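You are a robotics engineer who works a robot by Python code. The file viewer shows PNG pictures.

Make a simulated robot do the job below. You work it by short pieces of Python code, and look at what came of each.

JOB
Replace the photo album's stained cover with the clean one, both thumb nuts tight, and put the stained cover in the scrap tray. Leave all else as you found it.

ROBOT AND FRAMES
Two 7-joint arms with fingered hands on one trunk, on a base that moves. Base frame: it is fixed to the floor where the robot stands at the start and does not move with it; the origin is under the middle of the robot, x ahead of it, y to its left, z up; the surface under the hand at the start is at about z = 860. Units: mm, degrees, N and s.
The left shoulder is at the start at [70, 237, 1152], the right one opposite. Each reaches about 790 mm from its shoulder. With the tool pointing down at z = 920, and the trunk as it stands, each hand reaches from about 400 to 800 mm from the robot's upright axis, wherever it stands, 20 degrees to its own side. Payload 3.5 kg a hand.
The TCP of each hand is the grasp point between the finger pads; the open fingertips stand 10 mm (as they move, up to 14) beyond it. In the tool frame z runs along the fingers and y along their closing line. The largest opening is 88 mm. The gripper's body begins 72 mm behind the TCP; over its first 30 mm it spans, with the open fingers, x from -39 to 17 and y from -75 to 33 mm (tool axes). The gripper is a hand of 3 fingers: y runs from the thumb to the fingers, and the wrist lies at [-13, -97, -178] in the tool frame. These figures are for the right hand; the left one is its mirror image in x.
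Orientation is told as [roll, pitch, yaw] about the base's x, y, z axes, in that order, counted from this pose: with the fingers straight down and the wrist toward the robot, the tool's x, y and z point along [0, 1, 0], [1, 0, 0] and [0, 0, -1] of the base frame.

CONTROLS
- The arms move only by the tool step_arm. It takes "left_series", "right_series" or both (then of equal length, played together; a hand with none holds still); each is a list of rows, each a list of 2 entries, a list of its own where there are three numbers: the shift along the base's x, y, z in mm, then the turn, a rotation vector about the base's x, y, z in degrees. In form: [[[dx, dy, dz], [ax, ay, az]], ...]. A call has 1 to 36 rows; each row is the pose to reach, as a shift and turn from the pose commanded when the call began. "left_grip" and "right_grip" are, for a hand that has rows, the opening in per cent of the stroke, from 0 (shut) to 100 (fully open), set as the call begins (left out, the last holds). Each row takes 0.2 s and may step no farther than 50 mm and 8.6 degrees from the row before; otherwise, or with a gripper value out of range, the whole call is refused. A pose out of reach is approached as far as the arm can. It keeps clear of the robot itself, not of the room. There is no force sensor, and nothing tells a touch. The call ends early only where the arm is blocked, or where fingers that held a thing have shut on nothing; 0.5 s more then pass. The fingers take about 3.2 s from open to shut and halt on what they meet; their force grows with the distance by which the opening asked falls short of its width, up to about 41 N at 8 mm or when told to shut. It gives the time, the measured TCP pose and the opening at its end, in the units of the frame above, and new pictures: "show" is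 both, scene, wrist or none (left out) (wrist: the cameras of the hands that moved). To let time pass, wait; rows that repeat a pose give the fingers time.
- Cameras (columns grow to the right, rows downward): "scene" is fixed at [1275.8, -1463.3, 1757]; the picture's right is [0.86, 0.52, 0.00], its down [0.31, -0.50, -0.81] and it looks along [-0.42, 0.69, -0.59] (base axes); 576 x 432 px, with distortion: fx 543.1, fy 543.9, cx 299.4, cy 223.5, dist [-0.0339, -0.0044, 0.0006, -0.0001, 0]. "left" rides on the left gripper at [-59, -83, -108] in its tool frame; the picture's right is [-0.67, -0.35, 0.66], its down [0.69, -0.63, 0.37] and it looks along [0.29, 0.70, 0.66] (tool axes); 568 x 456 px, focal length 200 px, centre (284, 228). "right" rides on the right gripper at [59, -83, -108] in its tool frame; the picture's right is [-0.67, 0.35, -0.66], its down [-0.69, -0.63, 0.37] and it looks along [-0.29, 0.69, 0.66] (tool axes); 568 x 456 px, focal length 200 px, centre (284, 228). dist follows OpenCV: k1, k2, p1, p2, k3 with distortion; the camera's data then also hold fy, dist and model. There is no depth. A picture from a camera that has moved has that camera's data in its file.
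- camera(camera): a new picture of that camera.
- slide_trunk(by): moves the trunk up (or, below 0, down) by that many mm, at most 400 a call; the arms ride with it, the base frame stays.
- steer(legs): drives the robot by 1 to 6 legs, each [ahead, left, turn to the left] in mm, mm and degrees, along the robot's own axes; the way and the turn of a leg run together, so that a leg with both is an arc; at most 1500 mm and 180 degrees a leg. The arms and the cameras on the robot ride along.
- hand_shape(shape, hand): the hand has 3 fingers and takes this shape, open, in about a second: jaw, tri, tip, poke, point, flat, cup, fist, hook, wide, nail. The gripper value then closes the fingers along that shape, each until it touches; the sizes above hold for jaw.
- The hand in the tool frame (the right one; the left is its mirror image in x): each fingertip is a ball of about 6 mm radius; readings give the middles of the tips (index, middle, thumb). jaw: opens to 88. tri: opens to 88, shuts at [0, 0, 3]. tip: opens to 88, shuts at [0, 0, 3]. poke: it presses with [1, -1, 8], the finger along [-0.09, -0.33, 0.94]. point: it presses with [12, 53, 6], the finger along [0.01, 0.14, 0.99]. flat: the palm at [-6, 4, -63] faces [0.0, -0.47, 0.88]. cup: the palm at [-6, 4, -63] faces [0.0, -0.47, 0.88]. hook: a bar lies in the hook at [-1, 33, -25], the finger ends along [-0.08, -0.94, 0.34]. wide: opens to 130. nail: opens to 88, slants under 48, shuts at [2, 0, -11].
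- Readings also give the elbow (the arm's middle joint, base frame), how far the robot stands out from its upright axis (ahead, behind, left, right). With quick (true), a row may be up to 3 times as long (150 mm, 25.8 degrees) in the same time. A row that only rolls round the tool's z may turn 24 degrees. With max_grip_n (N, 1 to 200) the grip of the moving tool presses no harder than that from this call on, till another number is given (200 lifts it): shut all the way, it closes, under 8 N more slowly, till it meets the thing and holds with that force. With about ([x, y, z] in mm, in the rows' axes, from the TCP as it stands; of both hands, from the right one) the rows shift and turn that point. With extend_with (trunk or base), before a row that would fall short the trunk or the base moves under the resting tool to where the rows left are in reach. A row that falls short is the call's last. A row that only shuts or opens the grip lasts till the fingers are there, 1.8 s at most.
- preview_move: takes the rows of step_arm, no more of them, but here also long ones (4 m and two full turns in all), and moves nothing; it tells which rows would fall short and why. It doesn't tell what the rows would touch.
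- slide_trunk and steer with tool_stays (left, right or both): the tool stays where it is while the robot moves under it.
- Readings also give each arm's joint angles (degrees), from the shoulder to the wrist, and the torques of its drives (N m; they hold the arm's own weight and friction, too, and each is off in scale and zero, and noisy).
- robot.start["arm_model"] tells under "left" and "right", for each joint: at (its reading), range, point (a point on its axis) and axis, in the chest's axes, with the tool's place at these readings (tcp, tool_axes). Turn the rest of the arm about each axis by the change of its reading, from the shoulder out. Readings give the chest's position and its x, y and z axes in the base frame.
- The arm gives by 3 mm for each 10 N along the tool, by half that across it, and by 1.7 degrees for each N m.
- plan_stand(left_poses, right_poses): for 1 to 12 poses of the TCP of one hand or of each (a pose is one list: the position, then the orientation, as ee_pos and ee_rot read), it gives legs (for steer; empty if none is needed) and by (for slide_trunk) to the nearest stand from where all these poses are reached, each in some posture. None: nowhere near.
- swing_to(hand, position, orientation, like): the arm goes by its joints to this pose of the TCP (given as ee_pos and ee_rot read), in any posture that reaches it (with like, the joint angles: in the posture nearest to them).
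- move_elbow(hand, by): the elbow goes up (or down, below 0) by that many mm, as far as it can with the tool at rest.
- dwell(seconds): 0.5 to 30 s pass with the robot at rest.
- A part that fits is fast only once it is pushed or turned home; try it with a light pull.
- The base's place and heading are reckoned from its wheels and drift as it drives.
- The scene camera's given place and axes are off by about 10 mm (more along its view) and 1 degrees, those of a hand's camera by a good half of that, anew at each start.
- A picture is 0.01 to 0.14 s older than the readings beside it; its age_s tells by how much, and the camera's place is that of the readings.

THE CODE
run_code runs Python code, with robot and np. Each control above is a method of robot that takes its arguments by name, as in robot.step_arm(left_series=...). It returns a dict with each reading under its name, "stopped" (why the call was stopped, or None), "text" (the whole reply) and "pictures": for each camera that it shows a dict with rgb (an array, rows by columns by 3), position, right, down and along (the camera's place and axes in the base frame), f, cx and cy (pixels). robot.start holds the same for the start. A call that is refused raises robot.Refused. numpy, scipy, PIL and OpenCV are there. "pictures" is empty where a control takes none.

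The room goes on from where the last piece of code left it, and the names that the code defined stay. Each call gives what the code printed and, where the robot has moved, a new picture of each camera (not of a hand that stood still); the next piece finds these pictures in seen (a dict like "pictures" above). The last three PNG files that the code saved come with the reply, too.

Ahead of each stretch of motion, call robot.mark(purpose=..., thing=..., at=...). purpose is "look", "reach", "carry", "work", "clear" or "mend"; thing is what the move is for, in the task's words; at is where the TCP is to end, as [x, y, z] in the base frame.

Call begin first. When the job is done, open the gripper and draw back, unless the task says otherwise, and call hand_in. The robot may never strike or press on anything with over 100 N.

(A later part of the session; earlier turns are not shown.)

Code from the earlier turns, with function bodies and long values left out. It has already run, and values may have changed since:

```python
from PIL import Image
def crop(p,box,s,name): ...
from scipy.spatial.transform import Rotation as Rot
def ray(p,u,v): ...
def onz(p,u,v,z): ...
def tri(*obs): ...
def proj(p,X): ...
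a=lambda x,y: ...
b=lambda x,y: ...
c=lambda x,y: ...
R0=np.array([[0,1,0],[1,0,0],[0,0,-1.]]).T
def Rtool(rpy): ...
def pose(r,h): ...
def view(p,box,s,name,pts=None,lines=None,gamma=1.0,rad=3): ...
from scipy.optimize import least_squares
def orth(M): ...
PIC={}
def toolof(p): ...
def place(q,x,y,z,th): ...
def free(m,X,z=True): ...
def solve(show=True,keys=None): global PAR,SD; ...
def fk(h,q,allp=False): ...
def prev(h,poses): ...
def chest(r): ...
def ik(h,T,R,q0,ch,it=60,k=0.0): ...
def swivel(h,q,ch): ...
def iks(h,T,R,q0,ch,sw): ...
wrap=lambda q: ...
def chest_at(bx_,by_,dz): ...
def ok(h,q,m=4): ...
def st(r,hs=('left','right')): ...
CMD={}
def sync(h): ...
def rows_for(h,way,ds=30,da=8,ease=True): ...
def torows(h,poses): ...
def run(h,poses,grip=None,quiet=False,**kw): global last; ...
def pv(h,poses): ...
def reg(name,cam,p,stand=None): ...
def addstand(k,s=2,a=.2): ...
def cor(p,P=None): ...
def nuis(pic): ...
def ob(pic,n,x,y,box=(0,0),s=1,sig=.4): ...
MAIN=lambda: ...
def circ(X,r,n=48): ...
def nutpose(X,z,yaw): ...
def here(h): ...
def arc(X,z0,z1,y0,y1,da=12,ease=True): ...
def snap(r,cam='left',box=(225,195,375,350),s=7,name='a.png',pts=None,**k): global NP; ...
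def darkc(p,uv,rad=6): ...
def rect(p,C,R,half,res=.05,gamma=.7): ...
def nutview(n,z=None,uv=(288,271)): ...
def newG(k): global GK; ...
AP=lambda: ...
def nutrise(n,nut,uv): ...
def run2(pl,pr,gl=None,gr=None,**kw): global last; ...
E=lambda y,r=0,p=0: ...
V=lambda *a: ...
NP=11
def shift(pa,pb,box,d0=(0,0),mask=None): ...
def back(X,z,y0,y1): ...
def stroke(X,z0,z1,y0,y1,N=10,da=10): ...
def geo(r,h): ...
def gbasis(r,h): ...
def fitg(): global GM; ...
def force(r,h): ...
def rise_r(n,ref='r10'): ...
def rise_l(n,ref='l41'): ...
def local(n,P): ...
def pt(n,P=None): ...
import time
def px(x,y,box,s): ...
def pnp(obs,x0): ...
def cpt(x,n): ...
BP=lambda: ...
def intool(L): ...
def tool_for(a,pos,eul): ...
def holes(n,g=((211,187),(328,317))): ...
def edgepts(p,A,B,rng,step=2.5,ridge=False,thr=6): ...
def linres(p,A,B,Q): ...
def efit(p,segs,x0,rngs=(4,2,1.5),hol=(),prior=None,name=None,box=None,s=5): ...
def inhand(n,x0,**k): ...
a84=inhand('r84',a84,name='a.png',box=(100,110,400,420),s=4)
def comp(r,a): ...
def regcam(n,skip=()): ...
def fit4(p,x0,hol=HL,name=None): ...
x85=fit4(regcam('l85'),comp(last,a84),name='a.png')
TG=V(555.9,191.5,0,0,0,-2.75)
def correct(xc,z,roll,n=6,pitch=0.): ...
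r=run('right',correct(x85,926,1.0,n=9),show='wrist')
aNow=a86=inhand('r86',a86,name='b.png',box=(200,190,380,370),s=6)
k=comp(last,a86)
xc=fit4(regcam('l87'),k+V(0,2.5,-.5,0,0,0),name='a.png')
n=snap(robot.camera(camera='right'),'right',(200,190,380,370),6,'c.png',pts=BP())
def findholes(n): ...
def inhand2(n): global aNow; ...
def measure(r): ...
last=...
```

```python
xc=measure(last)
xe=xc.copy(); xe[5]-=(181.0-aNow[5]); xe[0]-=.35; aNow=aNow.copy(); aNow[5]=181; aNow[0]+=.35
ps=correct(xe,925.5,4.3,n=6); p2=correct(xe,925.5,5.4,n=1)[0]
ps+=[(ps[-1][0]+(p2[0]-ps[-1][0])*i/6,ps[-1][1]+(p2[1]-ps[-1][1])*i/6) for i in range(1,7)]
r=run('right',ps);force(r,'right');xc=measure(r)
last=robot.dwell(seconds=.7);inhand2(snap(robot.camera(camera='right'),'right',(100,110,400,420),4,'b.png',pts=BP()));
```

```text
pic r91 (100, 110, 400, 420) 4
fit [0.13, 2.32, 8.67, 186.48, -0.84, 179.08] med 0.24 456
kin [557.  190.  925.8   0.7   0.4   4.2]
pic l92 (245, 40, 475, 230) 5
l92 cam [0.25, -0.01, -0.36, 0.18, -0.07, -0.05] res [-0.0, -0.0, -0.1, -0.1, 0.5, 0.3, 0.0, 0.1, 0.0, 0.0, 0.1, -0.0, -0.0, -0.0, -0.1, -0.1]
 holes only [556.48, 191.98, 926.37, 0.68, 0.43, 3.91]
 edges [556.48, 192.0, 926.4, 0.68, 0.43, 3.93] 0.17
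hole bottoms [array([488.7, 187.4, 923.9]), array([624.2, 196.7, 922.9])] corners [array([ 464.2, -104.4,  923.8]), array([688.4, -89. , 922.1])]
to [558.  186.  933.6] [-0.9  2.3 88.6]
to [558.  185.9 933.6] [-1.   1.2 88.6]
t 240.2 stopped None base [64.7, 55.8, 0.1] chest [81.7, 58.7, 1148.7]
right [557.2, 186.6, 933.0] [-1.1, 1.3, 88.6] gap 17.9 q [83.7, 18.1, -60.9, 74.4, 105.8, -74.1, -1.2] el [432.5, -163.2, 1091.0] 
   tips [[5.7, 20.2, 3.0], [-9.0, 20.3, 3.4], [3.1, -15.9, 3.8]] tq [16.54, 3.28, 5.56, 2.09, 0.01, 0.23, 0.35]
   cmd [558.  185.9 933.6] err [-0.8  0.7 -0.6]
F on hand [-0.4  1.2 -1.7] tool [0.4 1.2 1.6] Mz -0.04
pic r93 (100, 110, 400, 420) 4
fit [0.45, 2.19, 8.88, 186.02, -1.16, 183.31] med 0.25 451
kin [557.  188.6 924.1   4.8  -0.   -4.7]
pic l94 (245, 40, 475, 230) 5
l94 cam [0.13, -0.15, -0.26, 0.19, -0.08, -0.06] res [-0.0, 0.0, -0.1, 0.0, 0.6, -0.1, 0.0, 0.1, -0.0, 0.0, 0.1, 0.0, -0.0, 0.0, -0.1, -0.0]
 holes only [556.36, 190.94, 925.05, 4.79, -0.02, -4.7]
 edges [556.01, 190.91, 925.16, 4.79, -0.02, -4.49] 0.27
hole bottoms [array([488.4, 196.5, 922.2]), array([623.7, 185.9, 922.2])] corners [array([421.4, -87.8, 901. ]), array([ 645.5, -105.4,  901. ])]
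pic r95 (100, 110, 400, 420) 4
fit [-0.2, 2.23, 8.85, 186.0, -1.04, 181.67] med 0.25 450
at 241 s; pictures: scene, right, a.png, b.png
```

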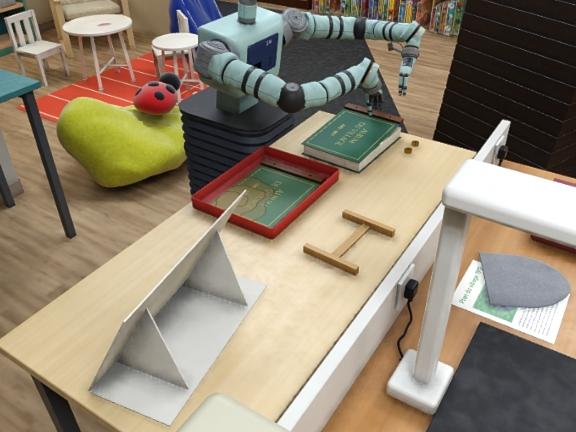

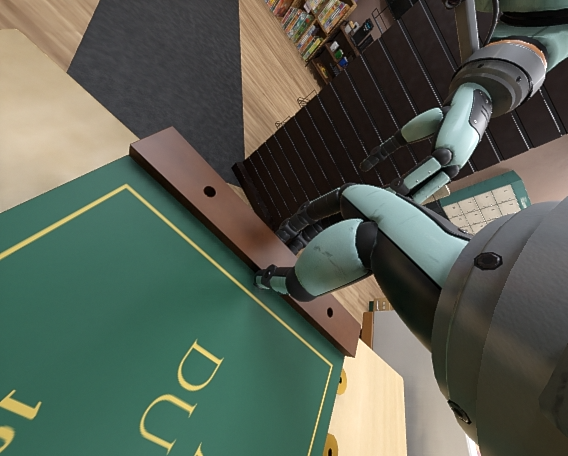

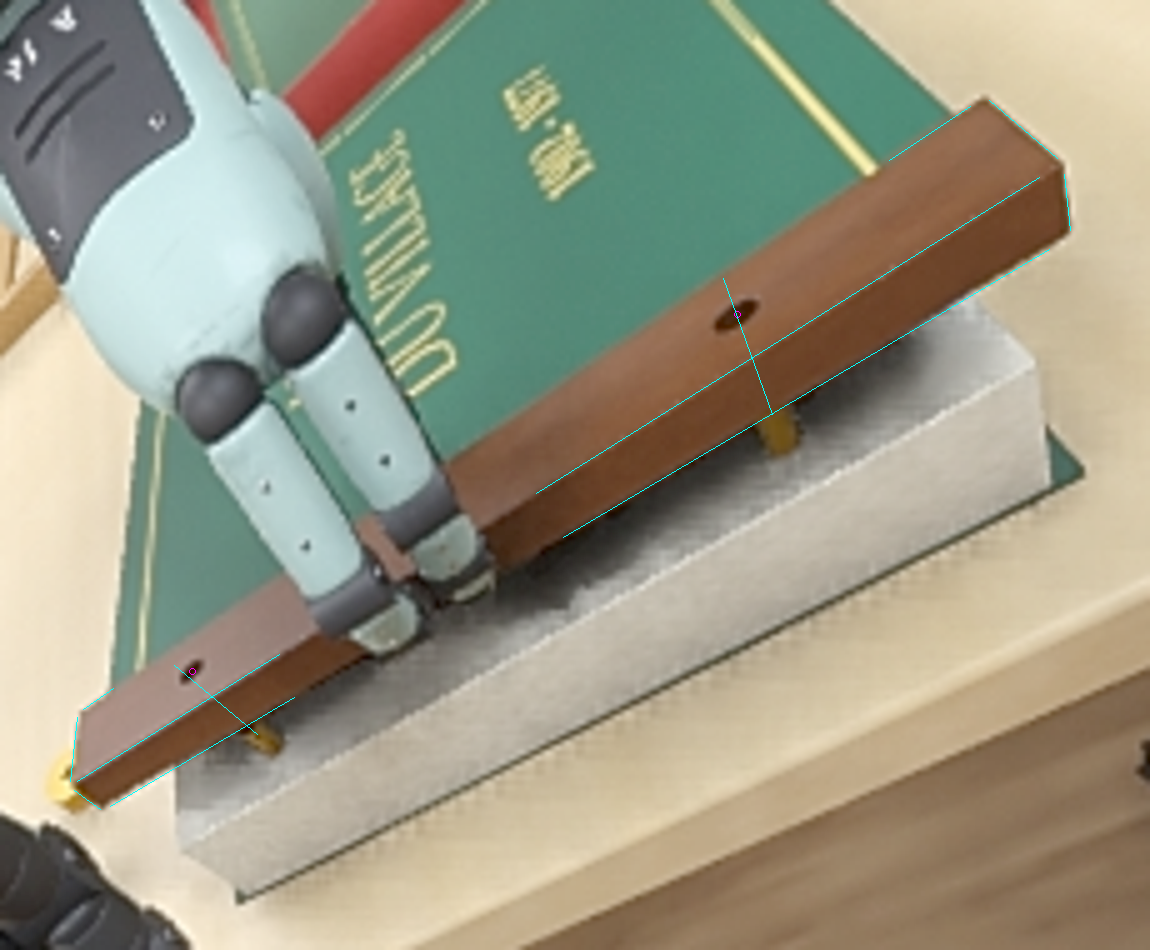

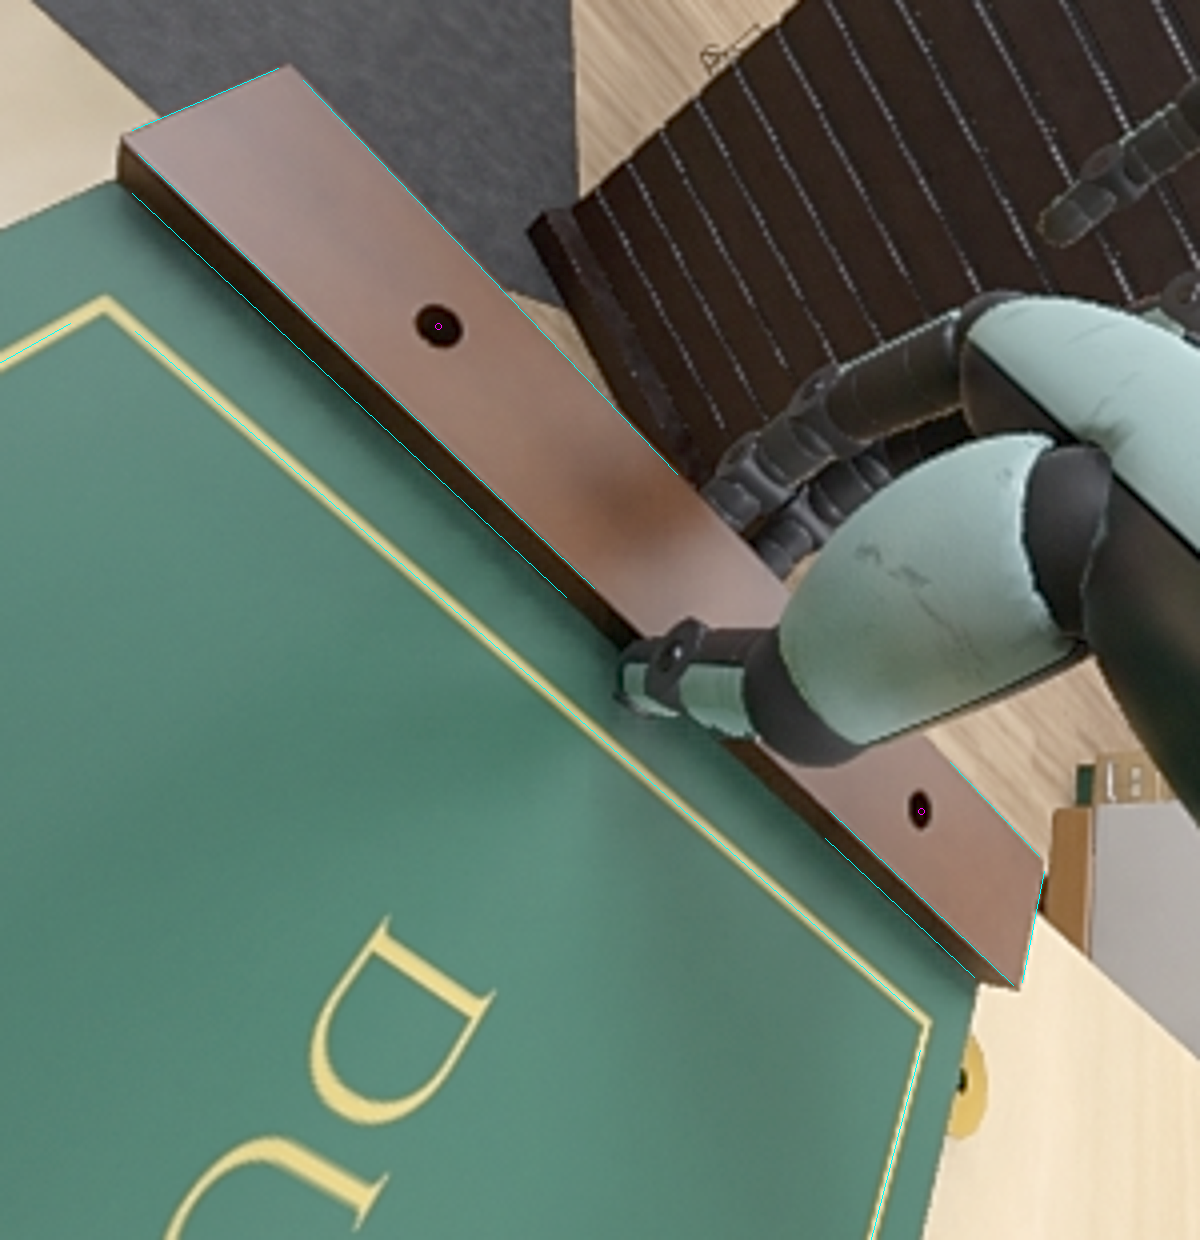

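```python
last=robot.dwell(seconds=.6);xc=measure(last)
```

```text
pic r96 (100, 110, 400, 420) 4
fit [-0.28, 2.24, 8.84, 185.99, -1.01, 181.44] med 0.26 451
kin [557.3 188.6 923.9   4.7  -0.1  -2.8]
pic l97 (245, 40, 475, 230) 5
l97 cam [0.14, -0.18, -0.29, 0.19, -0.08, -0.06] res [-0.0, 0.0, -0.1, 0.0, 0.6, -0.5, 0.0, 0.1, -0.0, 0.0, 0.1, 0.0, -0.0, 0.0, -0.1, -0.0]
 holes only [556.68, 190.75, 924.65, 4.72, -0.12, -2.98]
 edges [556.4, 191.0, 924.94, 4.72, -0.12, -2.75] 0.23
hole bottoms [array([488.6, 194.5, 921.8]), array([624.2, 188. , 922.1])] corners [array([430.3, -91.7, 900.9]), array([ 654.9, -102.5,  901.4])]
at 241 s; pictures: scene, b.png, a.png
```

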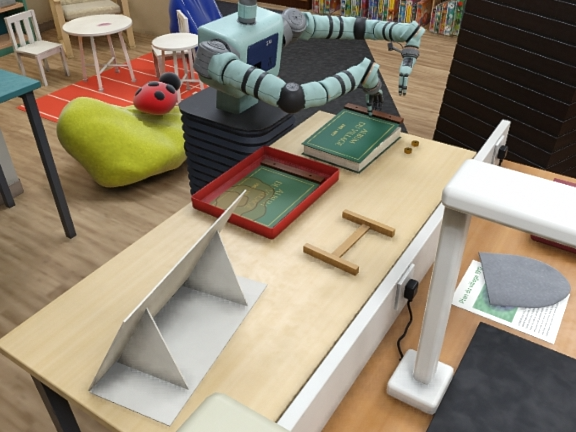

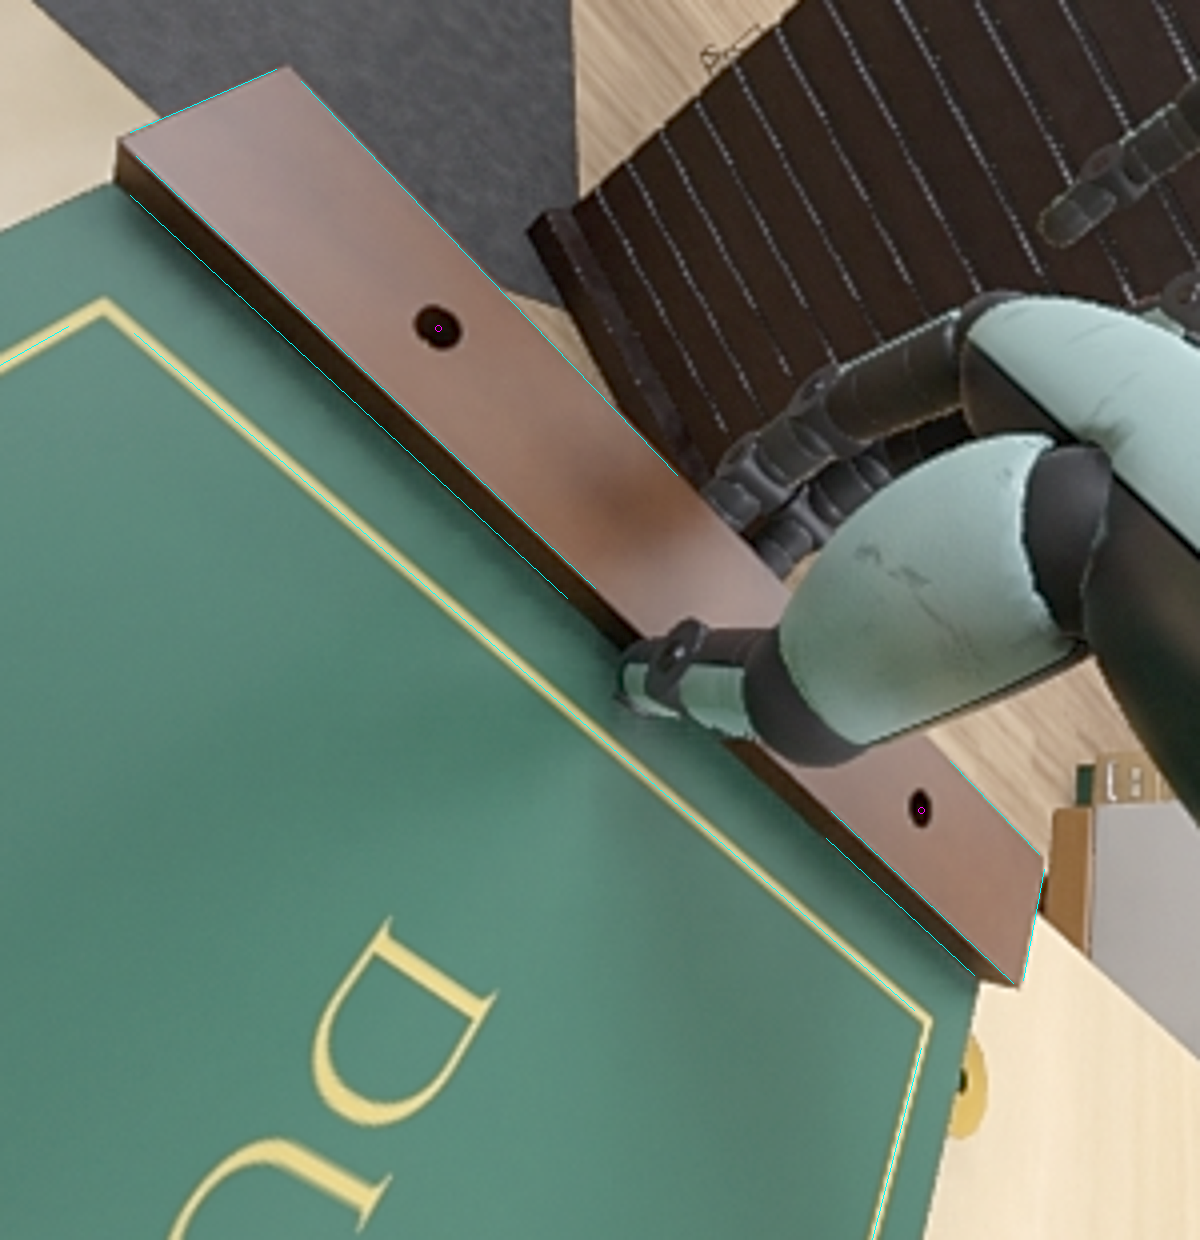

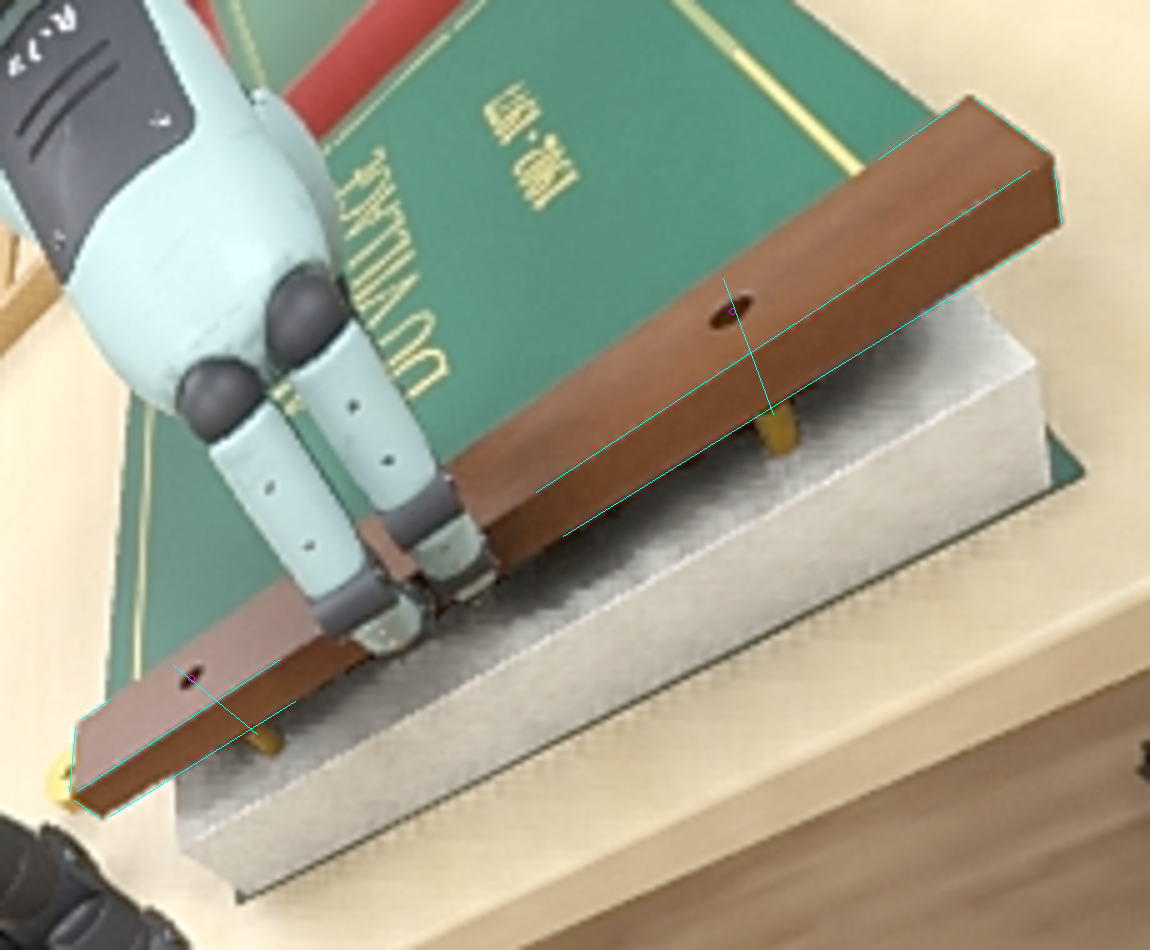

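```python
p0,e0=here('right')
ps=[(p0+V(-.5,.6,-1),e0+V(0,.1,0)),(p0+V(-.5,.6,-3),e0+V(0,.4,0)),(p0+V(-.5,.7,-5.5),e0+V(0,.8,0)),(p0+V(-.5,.8,-8),e0+V(0,1.3,0))]
r=run('right',ps);force(r,'right');xc=measure(r)
n=f'r{NP-1}';Image.fromarray(np.hstack([np.array(view(PIC[n],bx_,16,None,gamma=.45)) for bx_ in((192,175,226,209),(313,295,347,329))])).save('c.png')
```

```text
t 242.6 stopped None base [64.7, 55.8, 0.1] chest [81.7, 58.8, 1148.7]
right [555.4, 187.9, 926.7] [-0.9, 2.3, 88.6] gap 18.1 q [83.5, 17.4, -61.7, 73.9, 105.2, -74.1, -1.1] el [433.7, -160.6, 1089.8] 
   tips [[5.7, 20.2, 3.0], [-9.0, 20.3, 3.4], [1.1, -15.9, 3.4]] tq [15.93, 4.46, 5.49, 1.96, -0.04, 0.23, 0.35]
   cmd [557.5 186.7 925.6] err [-2.1  1.2  1.1]
F on hand [-0.7  1.5 -1.8] tool [0.8 1.6 1.7] Mz -0.02
pic r98 (100, 110, 400, 420) 4
fit [-0.37, 2.21, 8.8, 185.34, -0.99, 181.06] med 0.25 450
kin [556.  189.7 917.8   3.1   0.   -2.5]
pic l99 (245, 40, 475, 230) 5
l99 cam [0.24, 0.03, -0.15, 0.18, -0.07, -0.05] res [-0.0, -0.0, -0.1, -0.0, 0.1, 0.0, 0.0, 0.0, -0.0, 0.0, 0.1, -0.0, 0.0, 0.0, -0.1, -0.1]
 holes only [555.91, 191.7, 917.26, 3.06, 0.04, -2.73]
 edges [555.78, 191.85, 917.37, 3.06, 0.04, -2.58] 0.24
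hole bottoms [array([488. , 195.1, 914.4]), array([623.6, 189. , 914.3])] corners [array([430.5, -91.8, 902. ]), array([ 655.1, -101.9,  901.8])]
at 243 s; pictures: scene, right, b.png, a.png, c.png
```

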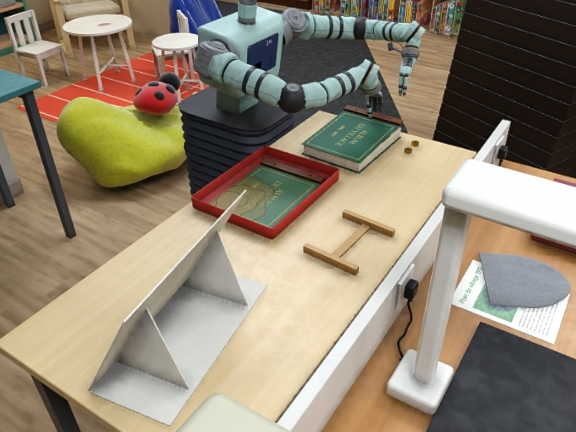

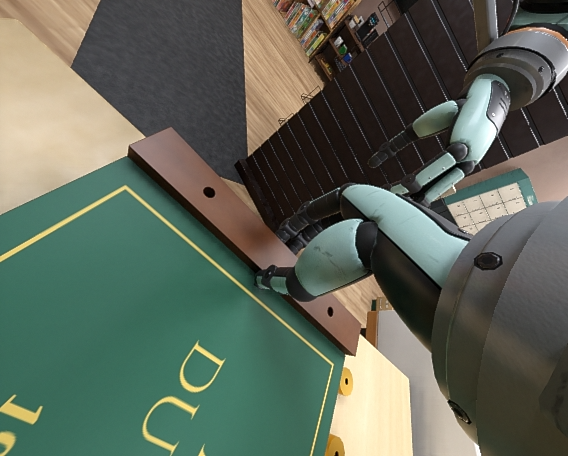

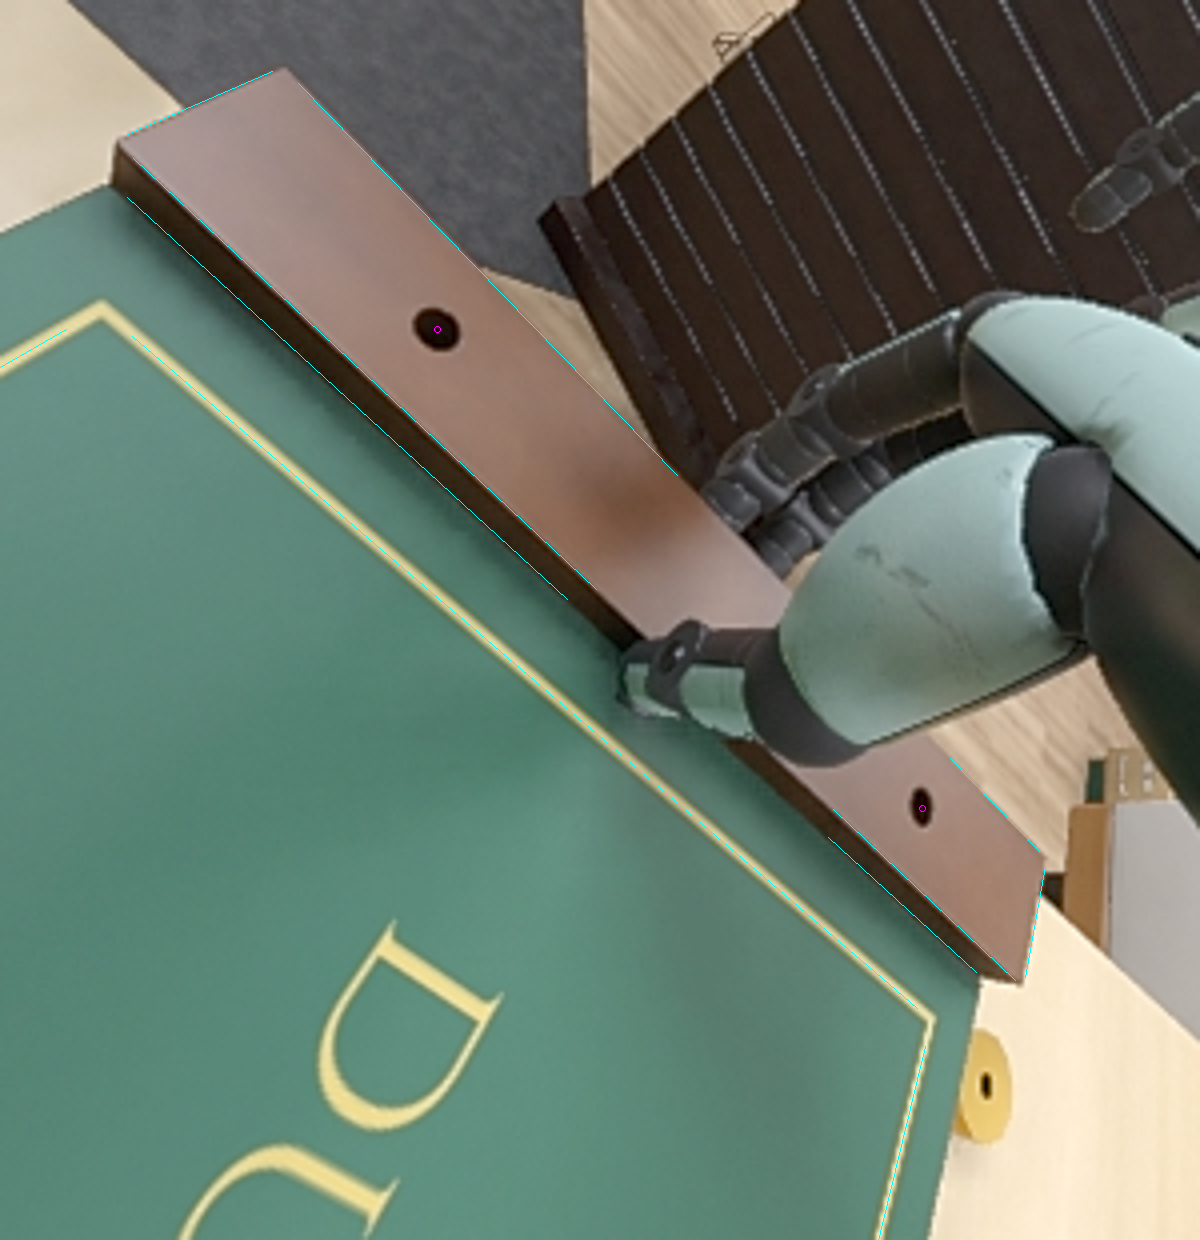

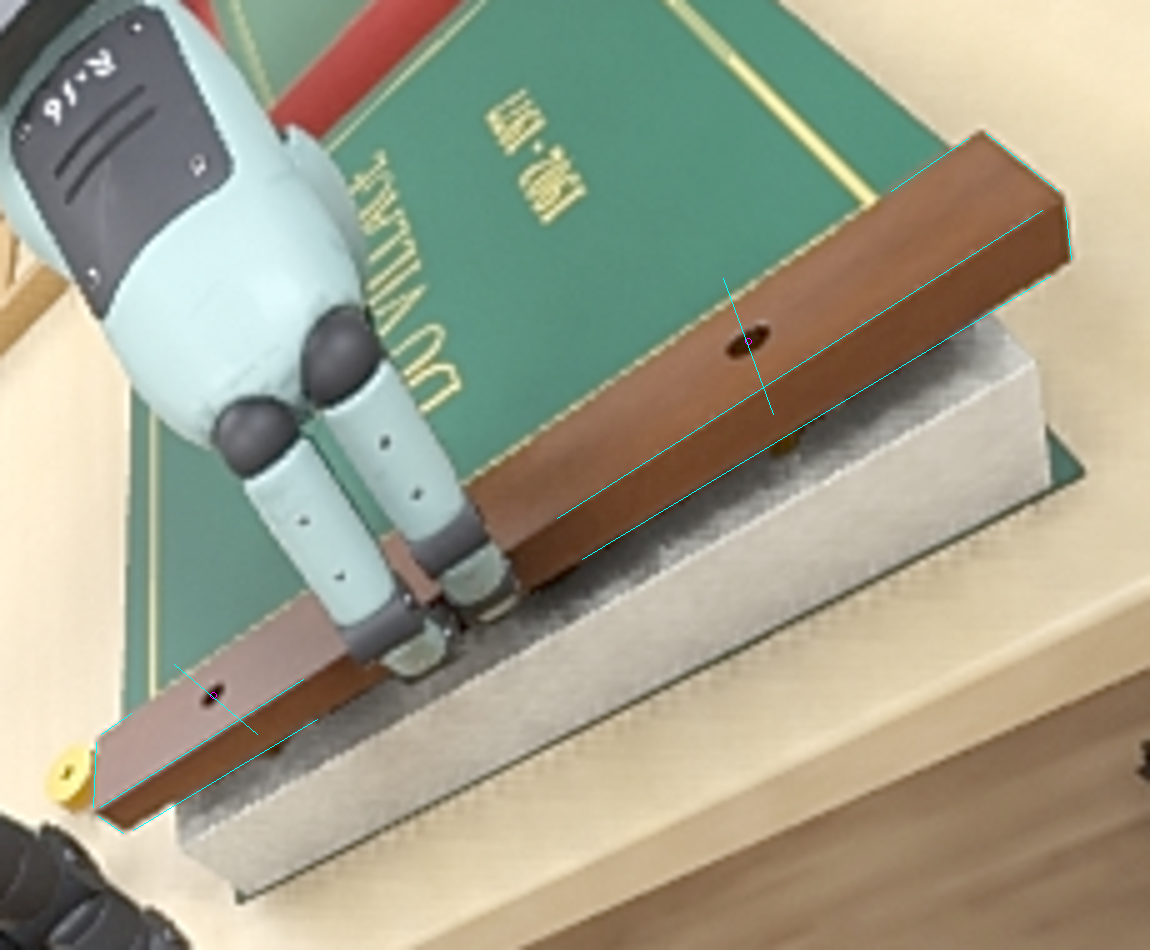

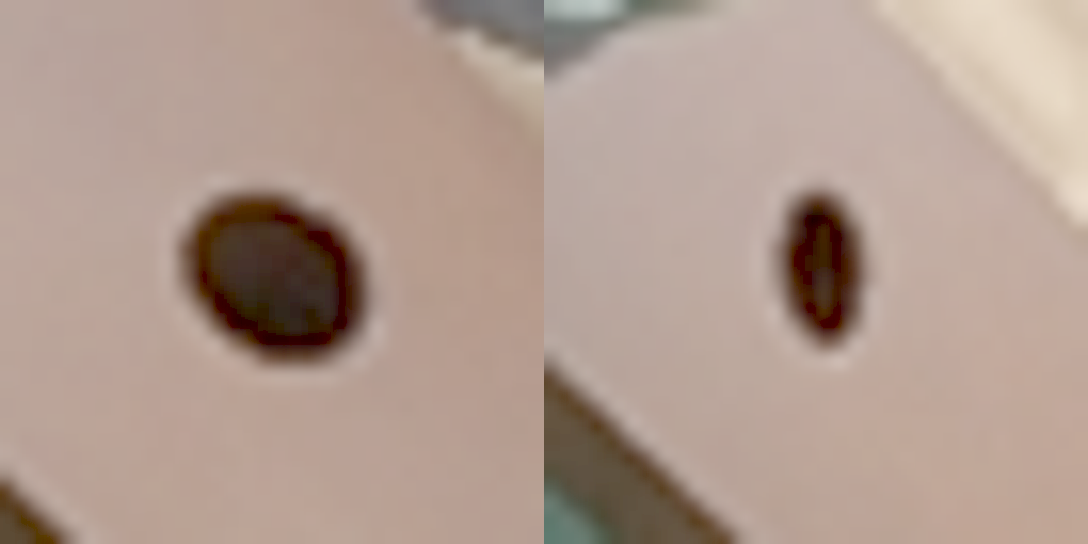

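```python
p0,e0=here('right')
ps=[(p0+V(0,0,-17.2*s),e0+V(0,2.1*s,0)) for s in(.12,.32,.55,.77,.92,1)]
r=run('right',ps,show='wrist');force(r,'right');snap(r,'right',(150,170,360,350),6,'b.png',pts=BP())
m=snap(robot.camera(camera='left'),'left',(245,40,475,230),5,'a.png',pts=BP());x=fit4(regcam(m),V(555.8,191.5,901.6,0,0,-2.7),hol=(),name='a.png')
```

```text
t 244.0 stopped None base [64.7, 55.8, 0.1] chest [81.3, 58.6, 1148.7]
right [555.5, 187.6, 908.7] [-1.0, 4.7, 88.3] gap 17.9 q [83.5, 15.8, -63.1, 71.5, 104.3, -74.7, -1.2] el [431.0, -151.8, 1086.9] 
   tips [[5.7, 20.2, 3.0], [-9.0, 20.3, 3.4], [1.1, -15.9, 3.4]] tq [14.97, 2.69, 4.99, 1.69, -0.04, 0.27, 0.26]
   cmd [557.5 186.7 908.4] err [-2.   0.9  0.3]
F on hand [-1.  -0.7  1.2] tool [ 0.9 -0.8 -1.2] Mz -0.12
pic r100 (150, 170, 360, 350) 6
pic l101 (245, 40, 475, 230) 5
l101 cam [0.13, 0.04, 0.08, 0.19, -0.08, -0.07] res [0.0, 0.0, 0.0, -0.0, -0.1, -0.1, -0.0, 0.0, -0.0, 0.0, 0.1, -0.0, 0.0, 0.0, -0.0, -0.0]
 edges [556.35, 191.34, 901.46, 0.0, 0.0, -2.46] 0.33
at 244 s; pictures: scene, right, b.png, a.png
```

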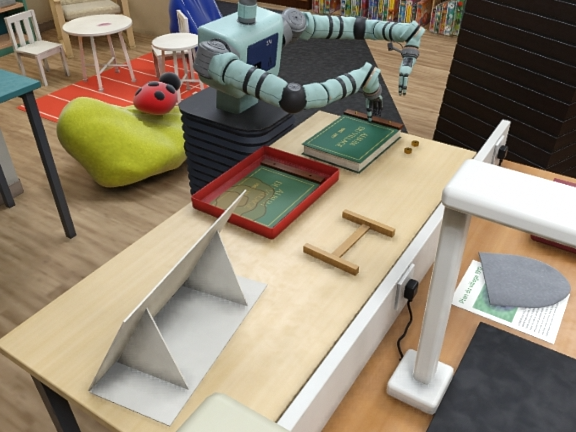

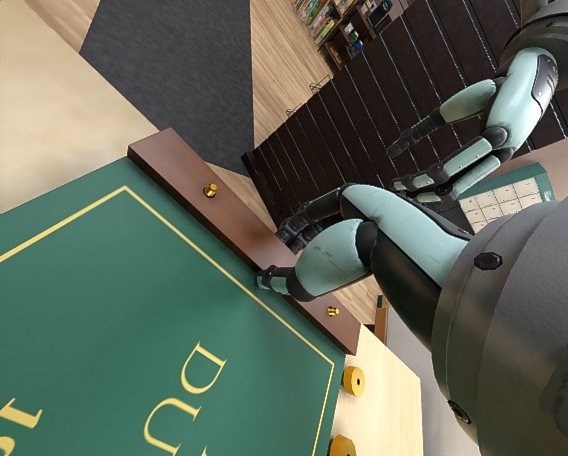

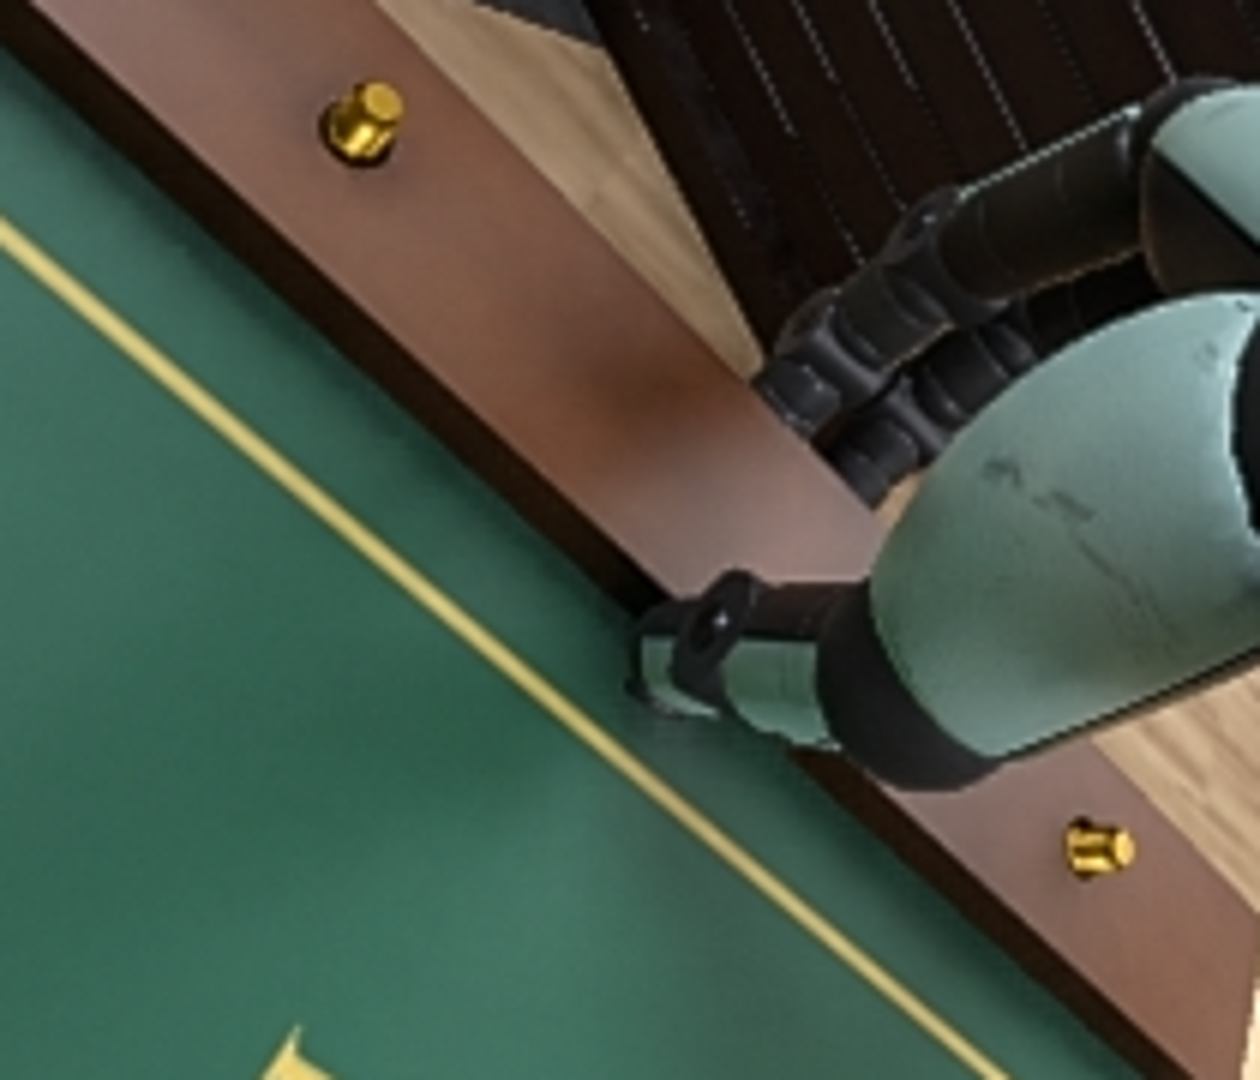

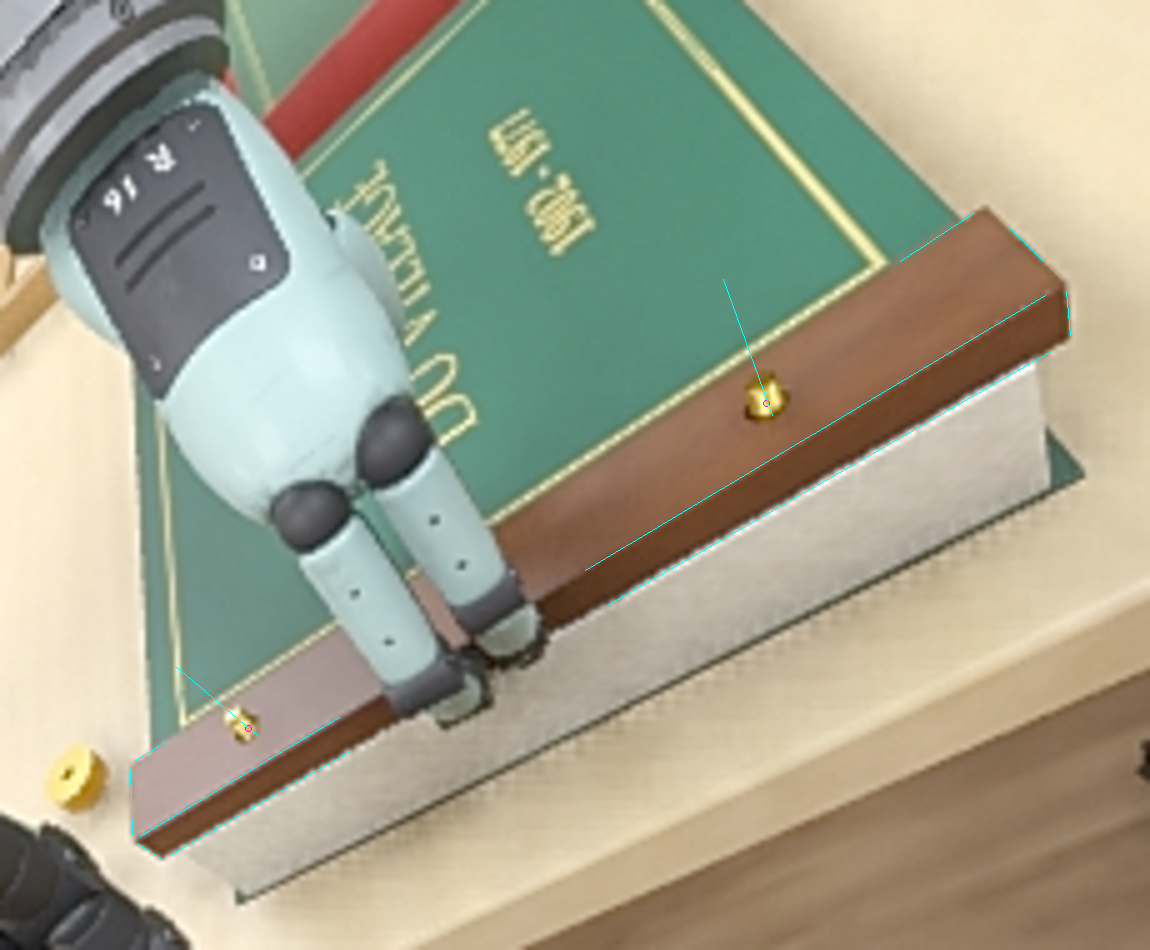

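```python
robot.mark(purpose='clear',thing='clean cover',at=[556,187,930])
p1,e1=here('right')
r=run('right',[(p1+V(0,0,1.5),e1)],grip=50,quiet=True)
CMD['left'][0]=V(600.3,335.3,974.6)
robot.mark(purpose='reach',thing='near thumb nut',at=[733,166,872])
pr=[(p1+V(0,0,10),e1),(p1+V(0,-3,24),E(88,-.8,4)),(V(556,170,940),E(86,-.6,3.4)),(V(554,140,944),E(82,-.4,2.6)),(V(552,103,944),E(77,-.2,1.8)),(V(549,68,941),E(72,0,1)),(V(547,42,933),E(68,0,.4)),(V(546,28,922),E(65.5)),(V(546,25,913),E(65)),(V(546,25,908),E(65)),(V(546,25,903.5),E(65))]
X1=V(733.8,165.3,875.5)
pl=[(V(600.3,335.3,974.6),E(-70)),(V(603,333,975),E(-69)),(V(614,324,975),E(-66)),(V(634,304,974),E(-62)),(V(660,275,972),E(-57)),(V(686,243,967),E(-52)),(V(708,212,957),E(-47)),(V(723,186,941),E(-43)),(V(730,170,920),E(-41)),nutpose(X1,902,-40),nutpose(X1,893,-40)]
r=run2(pl,pr,gr=100,gl=44,show='wrist');force(r,'right');n=snap(r);nutview(n,875.5,(303,277));snap(r,'right',(200,40,380,200),7,'b.png',pts=[pt('G2.tipB'),pt('G2.tipT')],gamma=.7)
```

```text
t 248.0 stopped None base [64.7, 55.7, 0.1] chest [80.2, 57.2, 1148.1]
left [733.6, 162.5, 895.1] [-0.1, -0.2, -40.0] gap 37.2 q [73.3, 34.6, -51.4, 60.3, 89.5, -65.3, 11.8] el [417.9, 377.1, 1068.2] 
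   tips [[-4.4, 24.5, 3.4], [8.3, 25.4, 3.1], [-0.6, -25.5, 2.2]] tq [15.94, 4.21, 5.13, 1.55, 0.12, 0.3, -0.04]
right [544.6, 23.5, 908.1] [-0.1, -1.2, 64.8] gap 86.6 q [69.5, 48.1, -61.1, 107.3, 88.9, -64.2, 24.2] el [386.5, -330.2, 1080.3] 
   tips [[4.8, 47.7, 3.1], [-8.8, 48.8, 3.1], [0.6, -50.3, 1.0]] tq [8.35, 4.53, 1.01, 0.21, 0.08, -0.43, 0.28]
left cmd [732.5 164.  893. ] err [ 1.1 -1.5  2.1]
right cmd [546.   25.  903.5] err [-1.4 -1.5  4.6]
F on hand [-0.1 -0.8 11.3] tool [ -0.3  -0.4 -11.3] Mz -0.06
pic l102 (225, 195, 375, 350) 7
l102 px [304.6 279.8] world [732.8 164.7 875.5] tool [ 1.9 -2.1 18.2] tcp [733.3 162.  893.7]
pic r103 (200, 40, 380, 200) 7
at 248 s; pictures: scene, right, left, a.png, b.png
```

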